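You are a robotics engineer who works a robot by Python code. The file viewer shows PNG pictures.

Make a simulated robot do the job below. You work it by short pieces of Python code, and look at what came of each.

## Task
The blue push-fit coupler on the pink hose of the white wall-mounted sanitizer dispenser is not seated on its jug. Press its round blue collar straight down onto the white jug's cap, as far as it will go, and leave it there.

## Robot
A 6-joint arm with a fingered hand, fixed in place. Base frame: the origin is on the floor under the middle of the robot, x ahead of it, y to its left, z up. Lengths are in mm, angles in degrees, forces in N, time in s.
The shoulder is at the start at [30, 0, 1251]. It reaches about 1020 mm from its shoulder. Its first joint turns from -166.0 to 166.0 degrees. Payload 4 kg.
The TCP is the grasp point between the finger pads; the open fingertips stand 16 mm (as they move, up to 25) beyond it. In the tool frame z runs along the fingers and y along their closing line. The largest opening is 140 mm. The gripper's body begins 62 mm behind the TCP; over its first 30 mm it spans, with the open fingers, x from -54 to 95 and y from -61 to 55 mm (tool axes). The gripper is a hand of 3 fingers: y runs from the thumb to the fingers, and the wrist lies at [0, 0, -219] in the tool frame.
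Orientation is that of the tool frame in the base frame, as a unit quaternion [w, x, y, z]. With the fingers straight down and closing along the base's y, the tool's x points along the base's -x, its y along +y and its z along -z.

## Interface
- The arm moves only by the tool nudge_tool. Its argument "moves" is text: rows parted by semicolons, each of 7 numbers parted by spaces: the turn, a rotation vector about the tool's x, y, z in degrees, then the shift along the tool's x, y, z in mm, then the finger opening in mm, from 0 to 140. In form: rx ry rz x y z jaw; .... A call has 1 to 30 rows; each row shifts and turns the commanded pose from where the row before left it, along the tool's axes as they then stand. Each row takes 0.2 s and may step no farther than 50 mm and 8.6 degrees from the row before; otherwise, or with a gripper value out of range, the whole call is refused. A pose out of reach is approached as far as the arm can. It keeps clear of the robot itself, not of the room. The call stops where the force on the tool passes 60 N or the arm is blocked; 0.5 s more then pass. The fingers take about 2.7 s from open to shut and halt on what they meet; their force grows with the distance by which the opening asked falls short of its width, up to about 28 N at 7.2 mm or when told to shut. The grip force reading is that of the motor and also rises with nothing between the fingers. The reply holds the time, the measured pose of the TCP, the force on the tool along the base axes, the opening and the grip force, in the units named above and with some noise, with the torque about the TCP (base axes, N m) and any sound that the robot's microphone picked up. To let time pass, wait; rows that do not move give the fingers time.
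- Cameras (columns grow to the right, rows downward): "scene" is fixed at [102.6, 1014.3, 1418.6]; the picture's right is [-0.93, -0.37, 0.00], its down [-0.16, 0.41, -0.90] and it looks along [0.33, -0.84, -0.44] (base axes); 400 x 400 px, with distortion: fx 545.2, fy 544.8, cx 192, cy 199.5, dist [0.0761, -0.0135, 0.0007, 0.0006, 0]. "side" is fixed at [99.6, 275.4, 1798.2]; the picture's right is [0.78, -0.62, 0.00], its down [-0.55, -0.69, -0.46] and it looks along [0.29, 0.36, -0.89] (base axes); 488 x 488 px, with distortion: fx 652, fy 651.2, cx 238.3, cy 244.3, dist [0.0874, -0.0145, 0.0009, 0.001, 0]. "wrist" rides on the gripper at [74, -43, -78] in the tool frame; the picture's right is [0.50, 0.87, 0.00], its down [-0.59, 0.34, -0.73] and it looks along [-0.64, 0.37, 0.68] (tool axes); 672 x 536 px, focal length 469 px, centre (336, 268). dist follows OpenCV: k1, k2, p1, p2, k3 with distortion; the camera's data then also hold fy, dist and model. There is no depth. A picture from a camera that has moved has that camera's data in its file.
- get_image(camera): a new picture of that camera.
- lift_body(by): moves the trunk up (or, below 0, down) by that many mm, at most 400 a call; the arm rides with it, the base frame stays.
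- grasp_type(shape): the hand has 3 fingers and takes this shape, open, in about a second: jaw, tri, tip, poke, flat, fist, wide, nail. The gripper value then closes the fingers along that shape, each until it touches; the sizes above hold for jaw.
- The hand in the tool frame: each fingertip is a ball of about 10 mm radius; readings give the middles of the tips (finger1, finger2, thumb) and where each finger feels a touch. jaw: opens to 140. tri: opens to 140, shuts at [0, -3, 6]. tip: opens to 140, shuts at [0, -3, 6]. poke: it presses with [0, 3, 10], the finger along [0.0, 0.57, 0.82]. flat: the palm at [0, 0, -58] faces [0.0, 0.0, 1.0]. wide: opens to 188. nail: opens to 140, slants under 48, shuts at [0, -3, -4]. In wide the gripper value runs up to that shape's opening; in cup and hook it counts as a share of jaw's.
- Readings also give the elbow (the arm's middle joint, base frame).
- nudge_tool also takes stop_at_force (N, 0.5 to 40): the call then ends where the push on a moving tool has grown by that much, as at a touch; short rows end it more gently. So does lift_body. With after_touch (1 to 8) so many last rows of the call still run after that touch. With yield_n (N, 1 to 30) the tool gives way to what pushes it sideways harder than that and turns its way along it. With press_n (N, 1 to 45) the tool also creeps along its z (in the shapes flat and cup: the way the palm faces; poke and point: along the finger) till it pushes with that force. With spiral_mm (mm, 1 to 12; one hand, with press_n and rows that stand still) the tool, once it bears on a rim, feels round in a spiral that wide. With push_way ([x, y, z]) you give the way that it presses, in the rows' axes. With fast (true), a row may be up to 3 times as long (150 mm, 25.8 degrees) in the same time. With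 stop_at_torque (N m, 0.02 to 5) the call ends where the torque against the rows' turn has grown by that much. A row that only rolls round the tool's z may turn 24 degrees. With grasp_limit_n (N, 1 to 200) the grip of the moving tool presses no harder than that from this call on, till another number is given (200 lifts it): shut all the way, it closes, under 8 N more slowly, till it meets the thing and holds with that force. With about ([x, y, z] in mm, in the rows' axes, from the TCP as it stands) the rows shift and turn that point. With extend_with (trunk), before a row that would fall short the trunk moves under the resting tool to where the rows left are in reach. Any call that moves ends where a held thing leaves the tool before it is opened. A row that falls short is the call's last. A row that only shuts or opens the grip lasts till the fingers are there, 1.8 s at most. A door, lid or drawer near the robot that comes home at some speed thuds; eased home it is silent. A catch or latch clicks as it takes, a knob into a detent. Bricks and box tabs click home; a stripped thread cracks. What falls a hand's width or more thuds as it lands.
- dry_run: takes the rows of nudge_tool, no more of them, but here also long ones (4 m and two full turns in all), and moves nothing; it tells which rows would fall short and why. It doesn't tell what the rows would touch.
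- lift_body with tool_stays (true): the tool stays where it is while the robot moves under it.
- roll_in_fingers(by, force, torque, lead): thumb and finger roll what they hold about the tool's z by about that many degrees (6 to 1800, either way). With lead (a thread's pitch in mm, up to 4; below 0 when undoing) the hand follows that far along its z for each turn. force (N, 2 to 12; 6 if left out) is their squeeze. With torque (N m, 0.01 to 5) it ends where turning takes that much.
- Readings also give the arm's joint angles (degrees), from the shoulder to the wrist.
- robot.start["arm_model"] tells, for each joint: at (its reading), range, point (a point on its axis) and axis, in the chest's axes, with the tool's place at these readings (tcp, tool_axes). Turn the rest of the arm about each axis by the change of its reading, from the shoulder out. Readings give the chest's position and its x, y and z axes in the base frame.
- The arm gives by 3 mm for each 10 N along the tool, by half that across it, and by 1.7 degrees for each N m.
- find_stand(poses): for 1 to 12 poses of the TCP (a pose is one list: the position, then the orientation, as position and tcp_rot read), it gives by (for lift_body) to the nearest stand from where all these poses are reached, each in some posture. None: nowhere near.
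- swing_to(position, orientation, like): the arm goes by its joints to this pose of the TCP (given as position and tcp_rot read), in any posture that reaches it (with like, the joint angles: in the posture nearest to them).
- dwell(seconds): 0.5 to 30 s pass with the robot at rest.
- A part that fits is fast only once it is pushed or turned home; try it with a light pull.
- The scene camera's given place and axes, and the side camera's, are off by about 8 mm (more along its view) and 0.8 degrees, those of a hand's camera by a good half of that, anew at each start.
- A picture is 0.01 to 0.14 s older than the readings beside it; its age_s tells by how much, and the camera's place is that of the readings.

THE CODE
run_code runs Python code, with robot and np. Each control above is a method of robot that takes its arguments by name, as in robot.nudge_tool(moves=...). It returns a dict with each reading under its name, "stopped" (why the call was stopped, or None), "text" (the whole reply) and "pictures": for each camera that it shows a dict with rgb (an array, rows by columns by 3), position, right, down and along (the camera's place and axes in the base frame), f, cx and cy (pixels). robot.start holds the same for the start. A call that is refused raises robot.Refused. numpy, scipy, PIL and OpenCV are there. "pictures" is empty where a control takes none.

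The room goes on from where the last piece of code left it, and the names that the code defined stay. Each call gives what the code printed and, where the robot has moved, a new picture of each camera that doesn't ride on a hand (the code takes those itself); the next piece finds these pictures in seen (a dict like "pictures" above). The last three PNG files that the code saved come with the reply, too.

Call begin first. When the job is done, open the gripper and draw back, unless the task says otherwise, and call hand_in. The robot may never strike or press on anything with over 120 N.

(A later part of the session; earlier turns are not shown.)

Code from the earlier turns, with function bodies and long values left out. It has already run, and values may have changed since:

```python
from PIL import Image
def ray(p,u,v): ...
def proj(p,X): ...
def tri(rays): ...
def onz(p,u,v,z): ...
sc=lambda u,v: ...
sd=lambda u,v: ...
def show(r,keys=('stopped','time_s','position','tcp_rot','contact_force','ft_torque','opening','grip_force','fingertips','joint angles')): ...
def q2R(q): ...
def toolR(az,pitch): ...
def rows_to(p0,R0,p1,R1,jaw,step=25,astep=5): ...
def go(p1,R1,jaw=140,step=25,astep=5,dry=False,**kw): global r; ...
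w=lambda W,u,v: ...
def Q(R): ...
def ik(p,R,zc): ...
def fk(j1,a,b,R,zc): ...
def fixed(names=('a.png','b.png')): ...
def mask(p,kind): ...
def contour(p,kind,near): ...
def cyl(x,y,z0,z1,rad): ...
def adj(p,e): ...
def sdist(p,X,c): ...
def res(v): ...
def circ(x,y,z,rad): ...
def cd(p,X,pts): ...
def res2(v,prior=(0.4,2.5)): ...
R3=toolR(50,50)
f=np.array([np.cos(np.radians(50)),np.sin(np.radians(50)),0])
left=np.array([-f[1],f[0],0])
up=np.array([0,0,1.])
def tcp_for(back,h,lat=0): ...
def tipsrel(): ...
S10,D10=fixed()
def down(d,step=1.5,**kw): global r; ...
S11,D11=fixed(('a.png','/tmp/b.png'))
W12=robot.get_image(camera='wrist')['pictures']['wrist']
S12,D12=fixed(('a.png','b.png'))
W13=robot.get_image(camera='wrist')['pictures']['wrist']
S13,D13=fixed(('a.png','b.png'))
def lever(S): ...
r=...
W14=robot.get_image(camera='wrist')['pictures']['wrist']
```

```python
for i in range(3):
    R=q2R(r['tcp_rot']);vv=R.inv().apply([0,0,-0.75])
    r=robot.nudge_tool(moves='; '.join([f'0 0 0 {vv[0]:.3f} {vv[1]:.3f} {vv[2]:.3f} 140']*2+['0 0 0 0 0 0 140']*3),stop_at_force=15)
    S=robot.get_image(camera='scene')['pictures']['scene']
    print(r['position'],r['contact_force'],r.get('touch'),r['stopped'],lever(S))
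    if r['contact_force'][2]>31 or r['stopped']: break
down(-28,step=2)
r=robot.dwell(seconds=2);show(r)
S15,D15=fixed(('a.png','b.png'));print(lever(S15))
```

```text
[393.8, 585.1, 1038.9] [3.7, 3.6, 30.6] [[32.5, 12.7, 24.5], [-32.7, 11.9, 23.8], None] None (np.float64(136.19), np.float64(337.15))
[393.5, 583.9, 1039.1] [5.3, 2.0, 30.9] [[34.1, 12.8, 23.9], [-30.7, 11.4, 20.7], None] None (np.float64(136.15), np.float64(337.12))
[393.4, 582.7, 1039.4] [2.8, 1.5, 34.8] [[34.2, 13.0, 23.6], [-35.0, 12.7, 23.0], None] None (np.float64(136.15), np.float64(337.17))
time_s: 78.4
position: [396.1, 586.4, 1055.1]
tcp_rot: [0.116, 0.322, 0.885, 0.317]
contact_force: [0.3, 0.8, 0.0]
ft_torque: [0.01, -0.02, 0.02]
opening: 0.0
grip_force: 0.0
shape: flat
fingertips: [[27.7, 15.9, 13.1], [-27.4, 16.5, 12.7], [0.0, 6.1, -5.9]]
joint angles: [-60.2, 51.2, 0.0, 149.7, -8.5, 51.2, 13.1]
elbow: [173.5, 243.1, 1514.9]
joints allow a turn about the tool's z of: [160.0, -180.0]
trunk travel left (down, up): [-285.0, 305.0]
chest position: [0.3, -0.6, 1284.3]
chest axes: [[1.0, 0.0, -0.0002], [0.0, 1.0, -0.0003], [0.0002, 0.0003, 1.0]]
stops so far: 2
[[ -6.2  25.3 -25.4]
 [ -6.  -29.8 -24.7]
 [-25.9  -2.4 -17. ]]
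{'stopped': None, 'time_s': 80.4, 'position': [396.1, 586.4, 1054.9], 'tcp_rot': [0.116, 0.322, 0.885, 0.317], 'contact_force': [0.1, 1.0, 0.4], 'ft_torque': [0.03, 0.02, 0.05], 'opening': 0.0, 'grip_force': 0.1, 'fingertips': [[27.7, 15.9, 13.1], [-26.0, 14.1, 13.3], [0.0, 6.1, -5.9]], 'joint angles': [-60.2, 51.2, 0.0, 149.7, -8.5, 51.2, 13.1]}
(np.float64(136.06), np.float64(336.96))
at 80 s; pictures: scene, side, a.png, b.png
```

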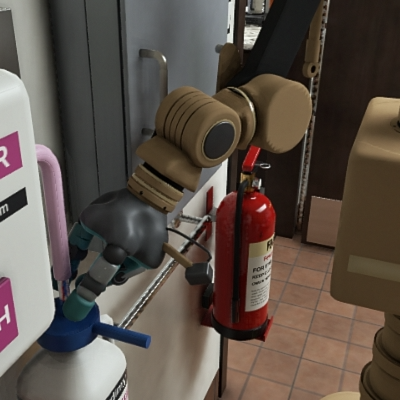

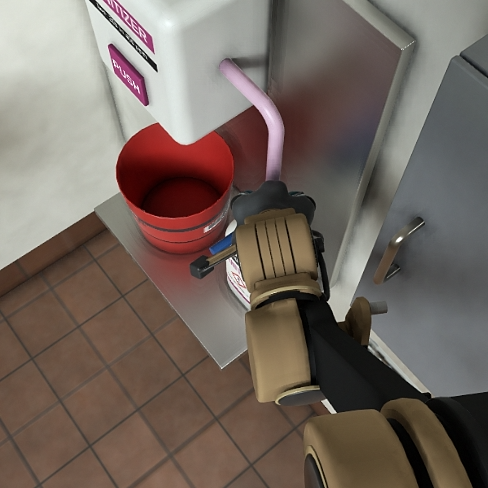

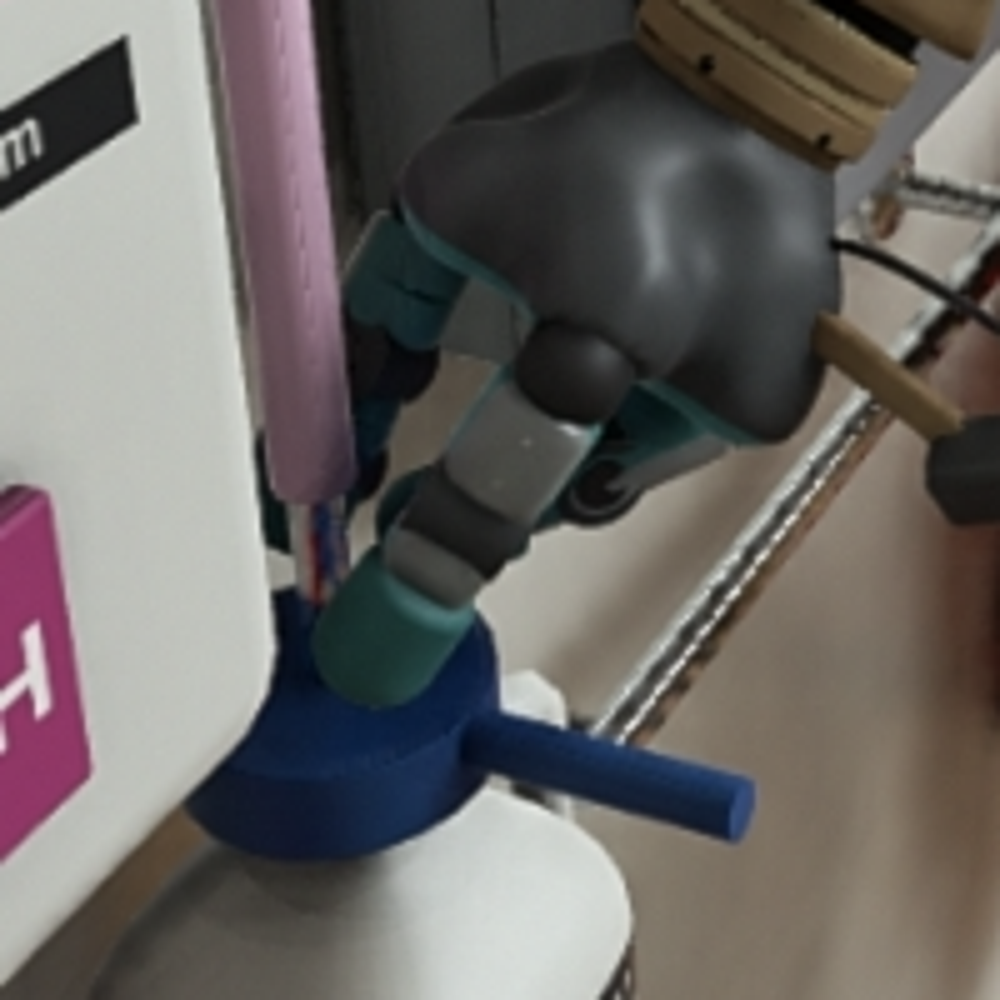

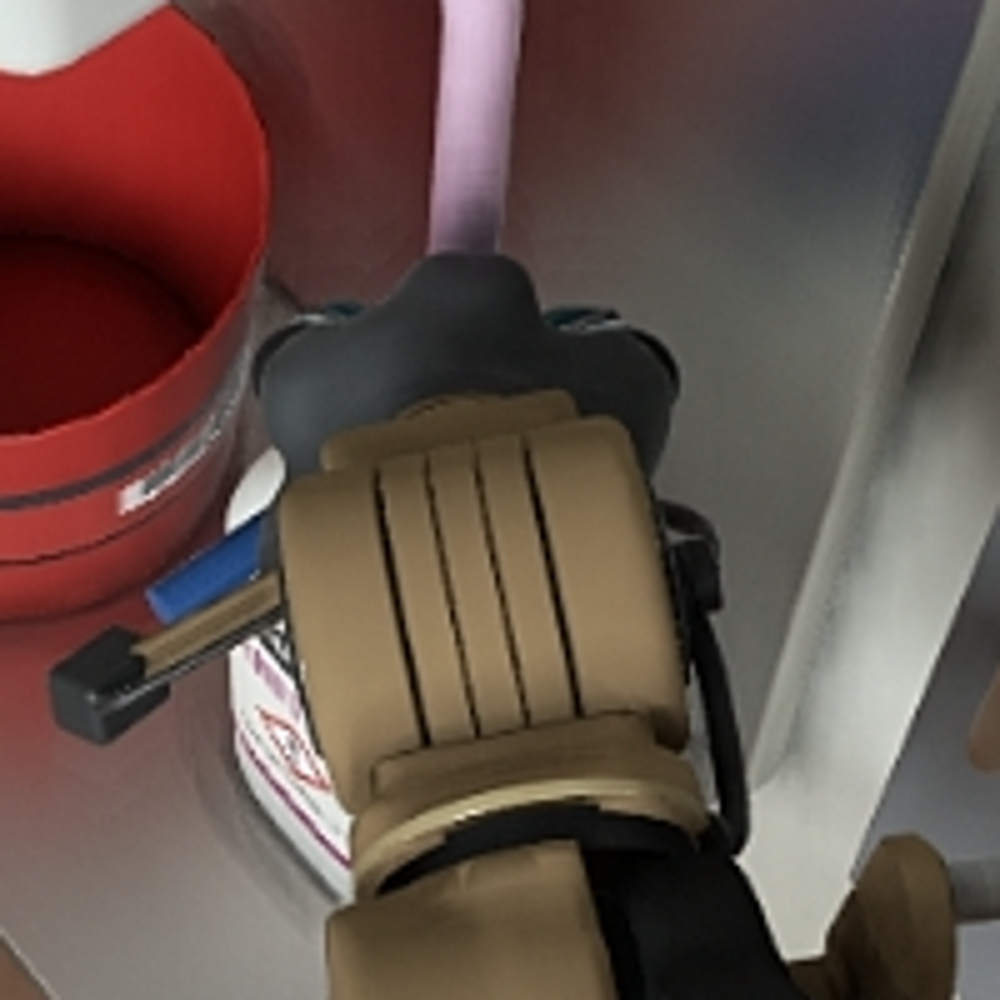

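```python
go(np.array(r['position'])-50*f+15*up,R3,step=5,stop_at_force=4)
R4=toolR(62,48)
go([288,485,1100],R4,dry=True,step=8,astep=2)
if r['stopped'] is None:
    go([288,485,1100],R4,step=8,astep=2)
S16,D16=fixed(('a.png','b.png'));print(lever(S16))
```

```text
{'stopped': None, 'time_s': 83.2, 'position': [362.4, 547.9, 1069.9], 'tcp_rot': [0.118, 0.321, 0.882, 0.323], 'contact_force': [0.5, 0.0, 0.0], 'ft_torque': [0.02, -0.01, 0.01], 'opening': 0.0, 'grip_force': 0.0, 'fingertips': [[27.7, 15.9, 13.1], [-26.0, 14.1, 13.3], [0.0, 6.1, -5.9]], 'joint angles': [-61.2, 45.3, 0.0, 154.9, -9.3, 50.7, 14.5]}
every row is in reach
fingertips at the last pose, as now bent (base frame): [[274.0, 516.0, 1102.0], [321.0, 490.0, 1101.0], [288.0, 486.0, 1109.0]]
{'stopped': None, 'time_s': 86.2, 'position': [289.7, 484.9, 1100.1], 'tcp_rot': [0.087, 0.223, 0.907, 0.347], 'contact_force': [-0.4, 1.2, 1.1], 'ft_torque': [0.0, 0.0, 0.01], 'opening': 0.0, 'grip_force': 0.0, 'fingertips': [[27.7, 15.9, 13.1], [-26.0, 14.1, 13.3], [0.0, 6.1, -5.9]], 'joint angles': [-61.8, 34.7, 0.0, 163.4, 0.3, 48.0, -0.6]}
(np.float64(136.02), np.float64(336.94))
at 86 s; pictures: scene, side, a.png, b.png
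```

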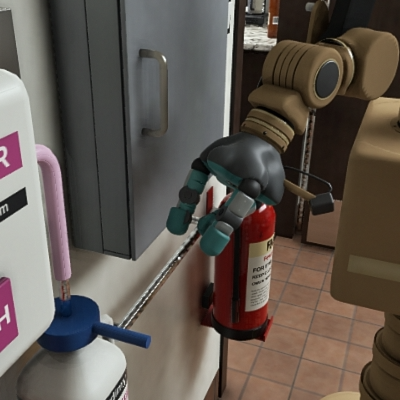

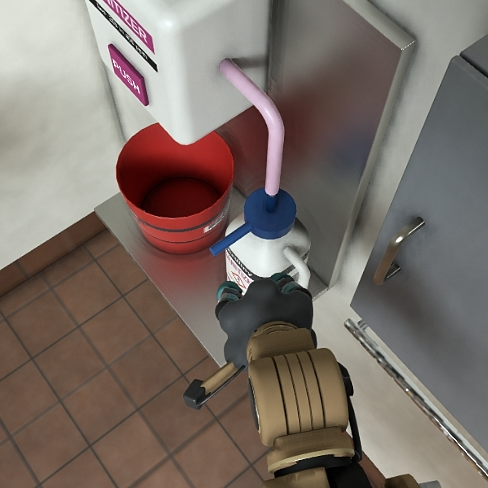

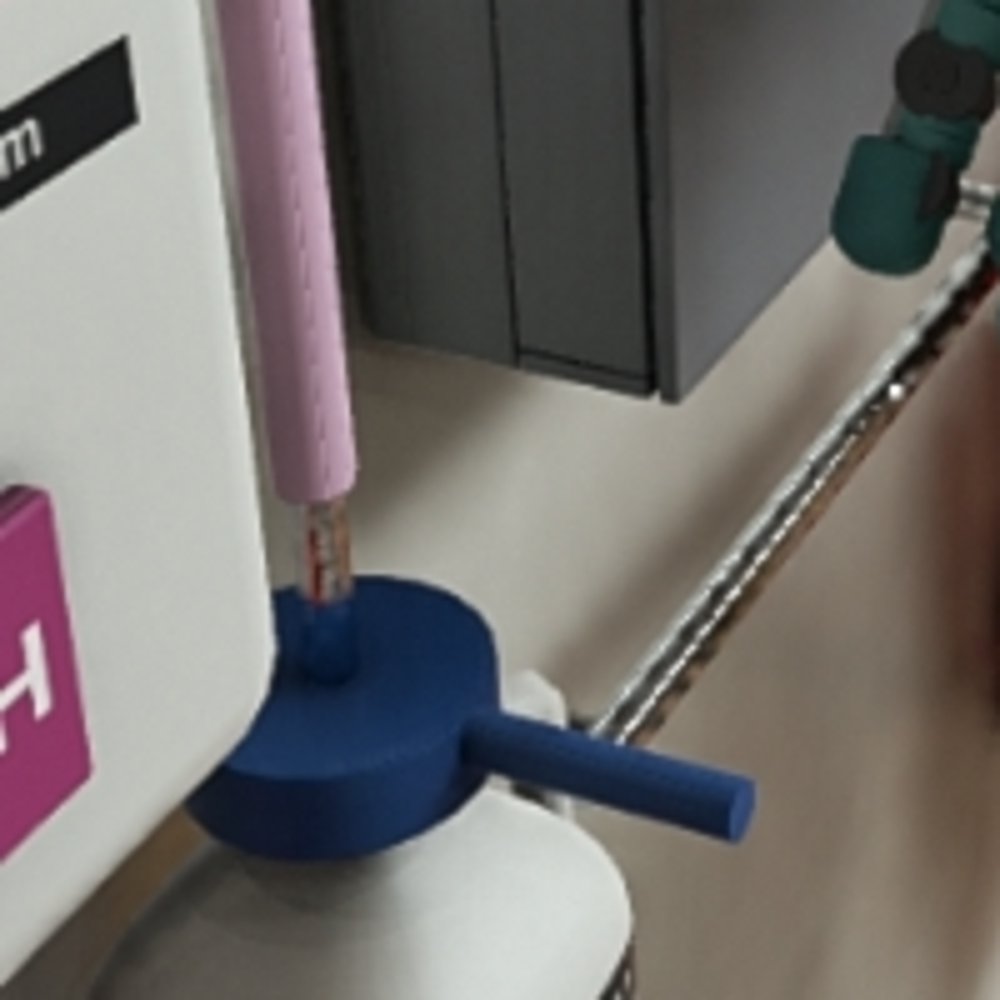

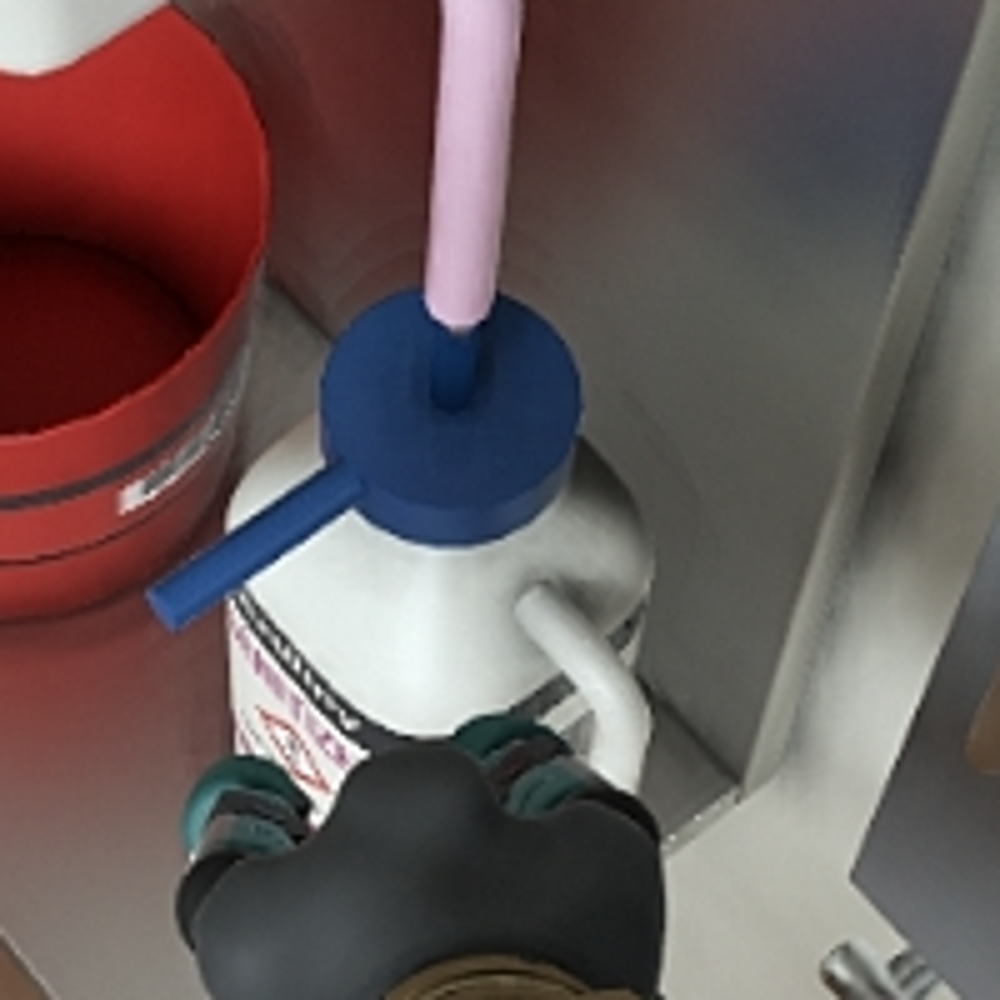

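```python
r=robot.grasp_type(shape='jaw');show(r)
r=robot.dwell(seconds=10);show(r)
S17,D17=fixed(('a.png','/tmp/b.png'));print(lever(S17))
W17=robot.get_image(camera='wrist')['pictures']['wrist']
Image.fromarray(W17['rgb']).resize((1344,1072),Image.BICUBIC).save('c.png')
```

```text
{'stopped': None, 'time_s': 87.1, 'position': [289.6, 485.4, 1099.7], 'tcp_rot': [0.086, 0.224, 0.906, 0.347], 'contact_force': [-0.8, -0.2, -0.2], 'ft_torque': [0.02, 0.0, 0.02], 'opening': 140.2, 'grip_force': 0.1, 'fingertips': [[65.3, 37.9, 7.7], [-67.4, 38.7, 6.8], [0.0, -74.6, 7.8]], 'joint angles': [-61.9, 34.7, 0.0, 163.4, 0.3, 48.1, -0.5]}
{'stopped': None, 'time_s': 97.1, 'position': [289.6, 485.4, 1099.7], 'tcp_rot': [0.086, 0.224, 0.906, 0.347], 'contact_force': [-0.5, 0.0, -0.7], 'ft_torque': [0.05, -0.02, 0.0], 'opening': 140.2, 'grip_force': 0.1, 'fingertips': [[68.6, 40.0, 7.1], [-68.9, 39.9, 5.7], [-0.2, -81.2, 6.5]], 'joint angles': [-61.9, 34.8, 0.0, 163.4, 0.3, 48.1, -0.5]}
(np.float64(136.09), np.float64(336.98))
at 97 s; pictures: scene, side, a.png, b.png, c.png
```

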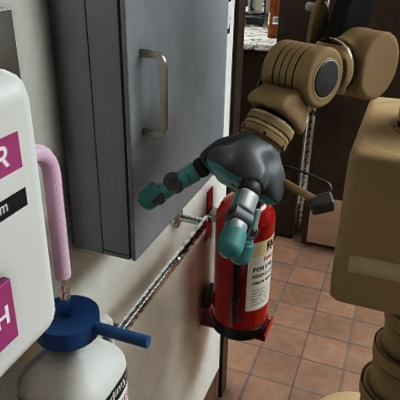

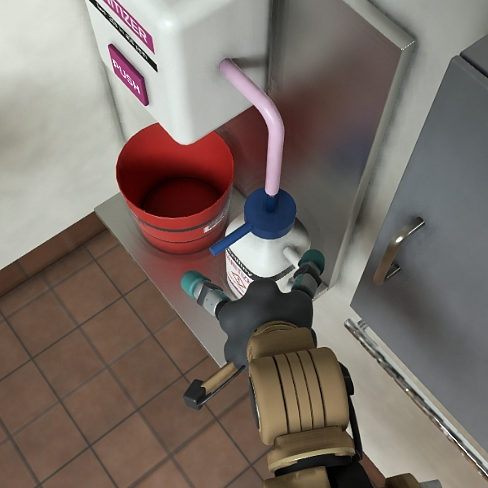

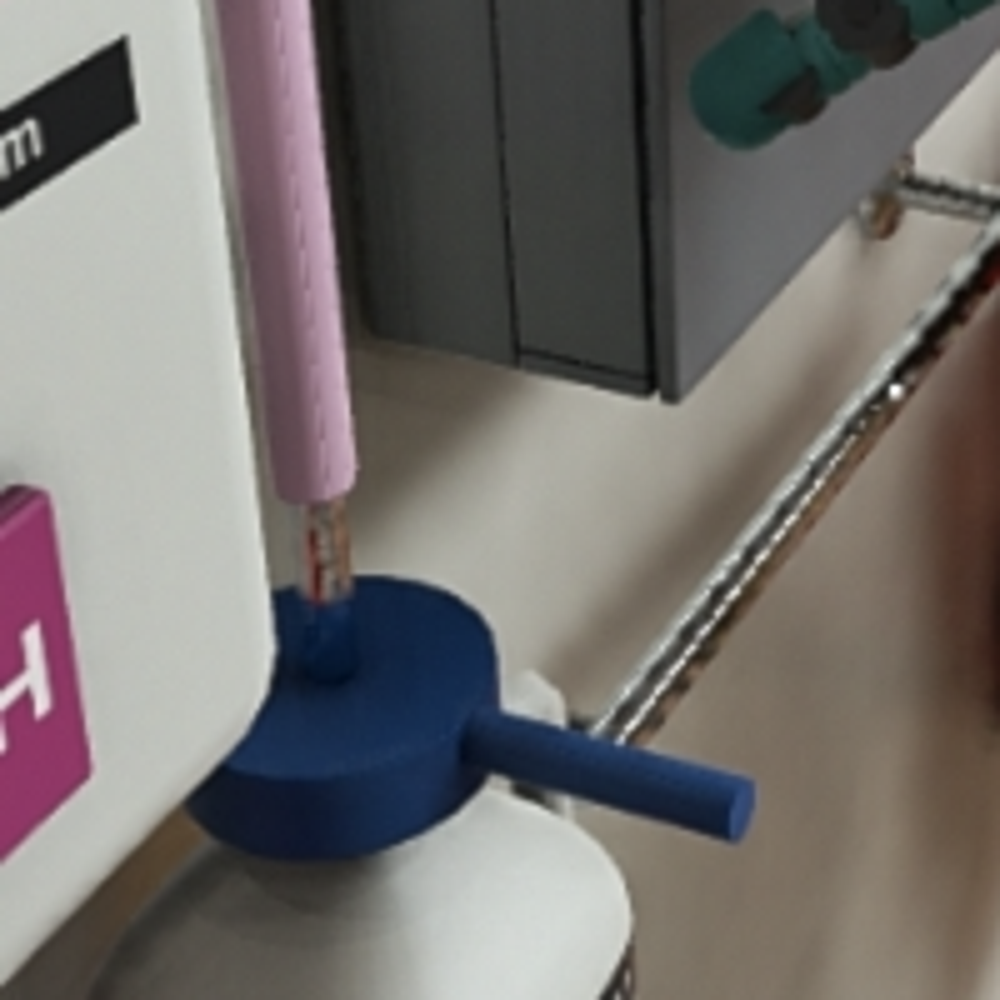

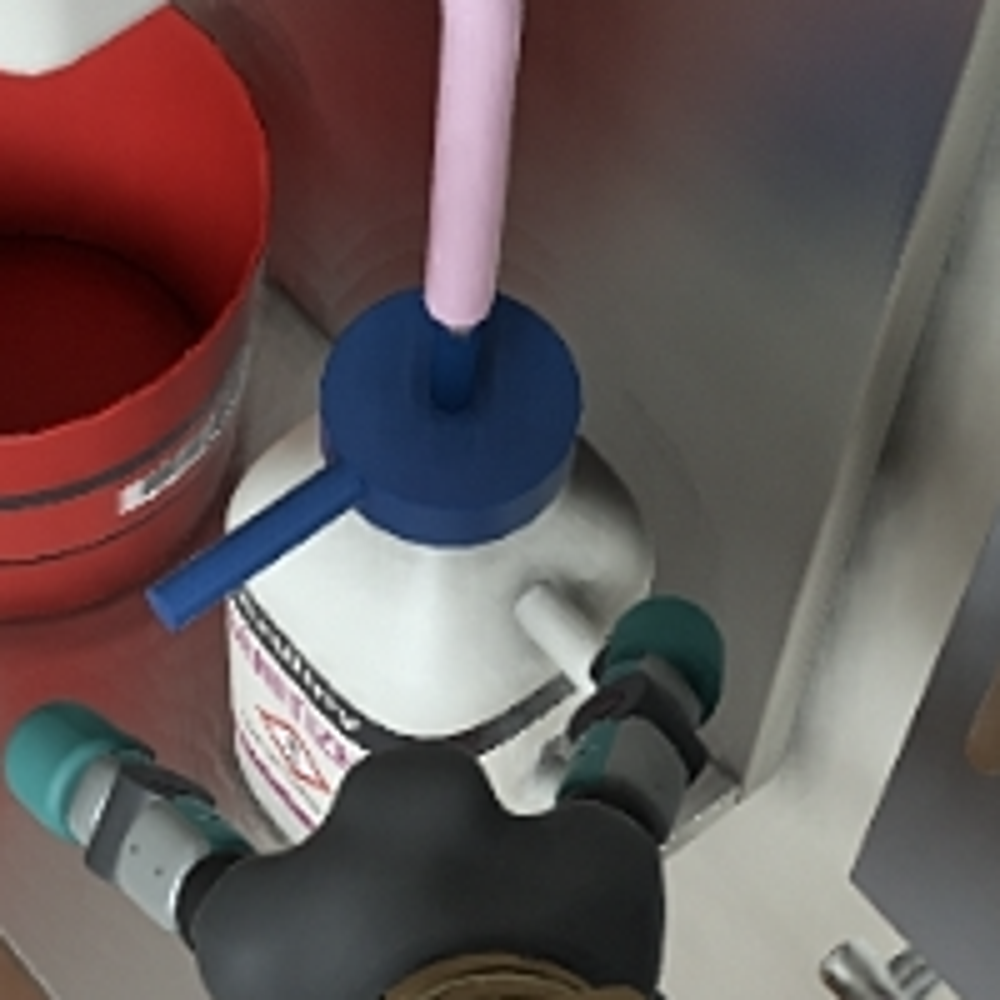

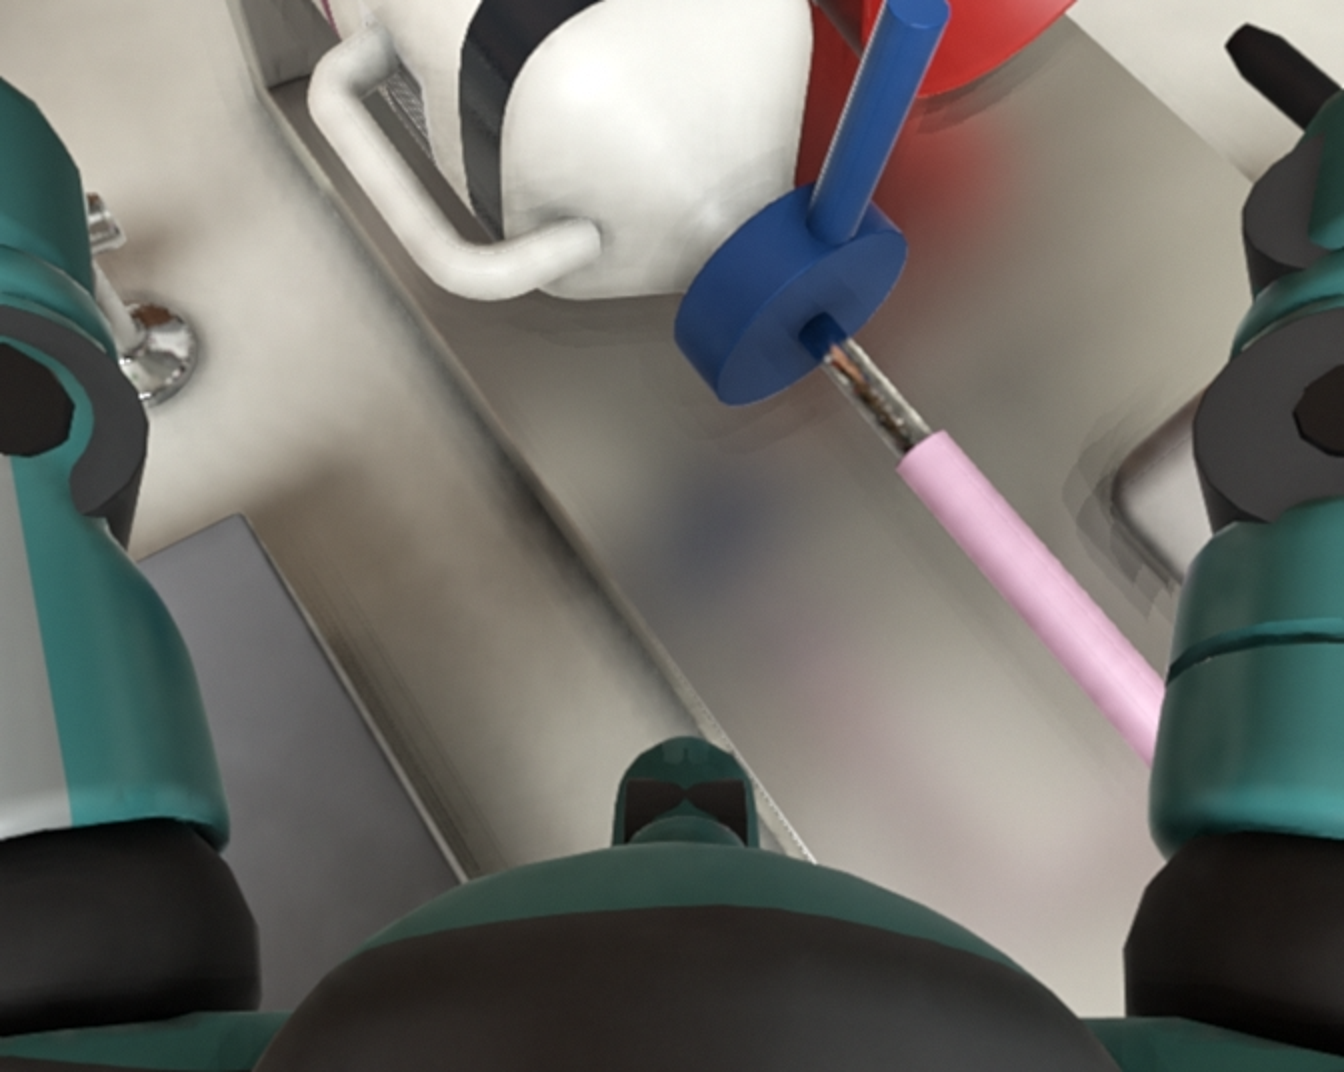

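Request:
hand_in()

```text
Handed in.
```

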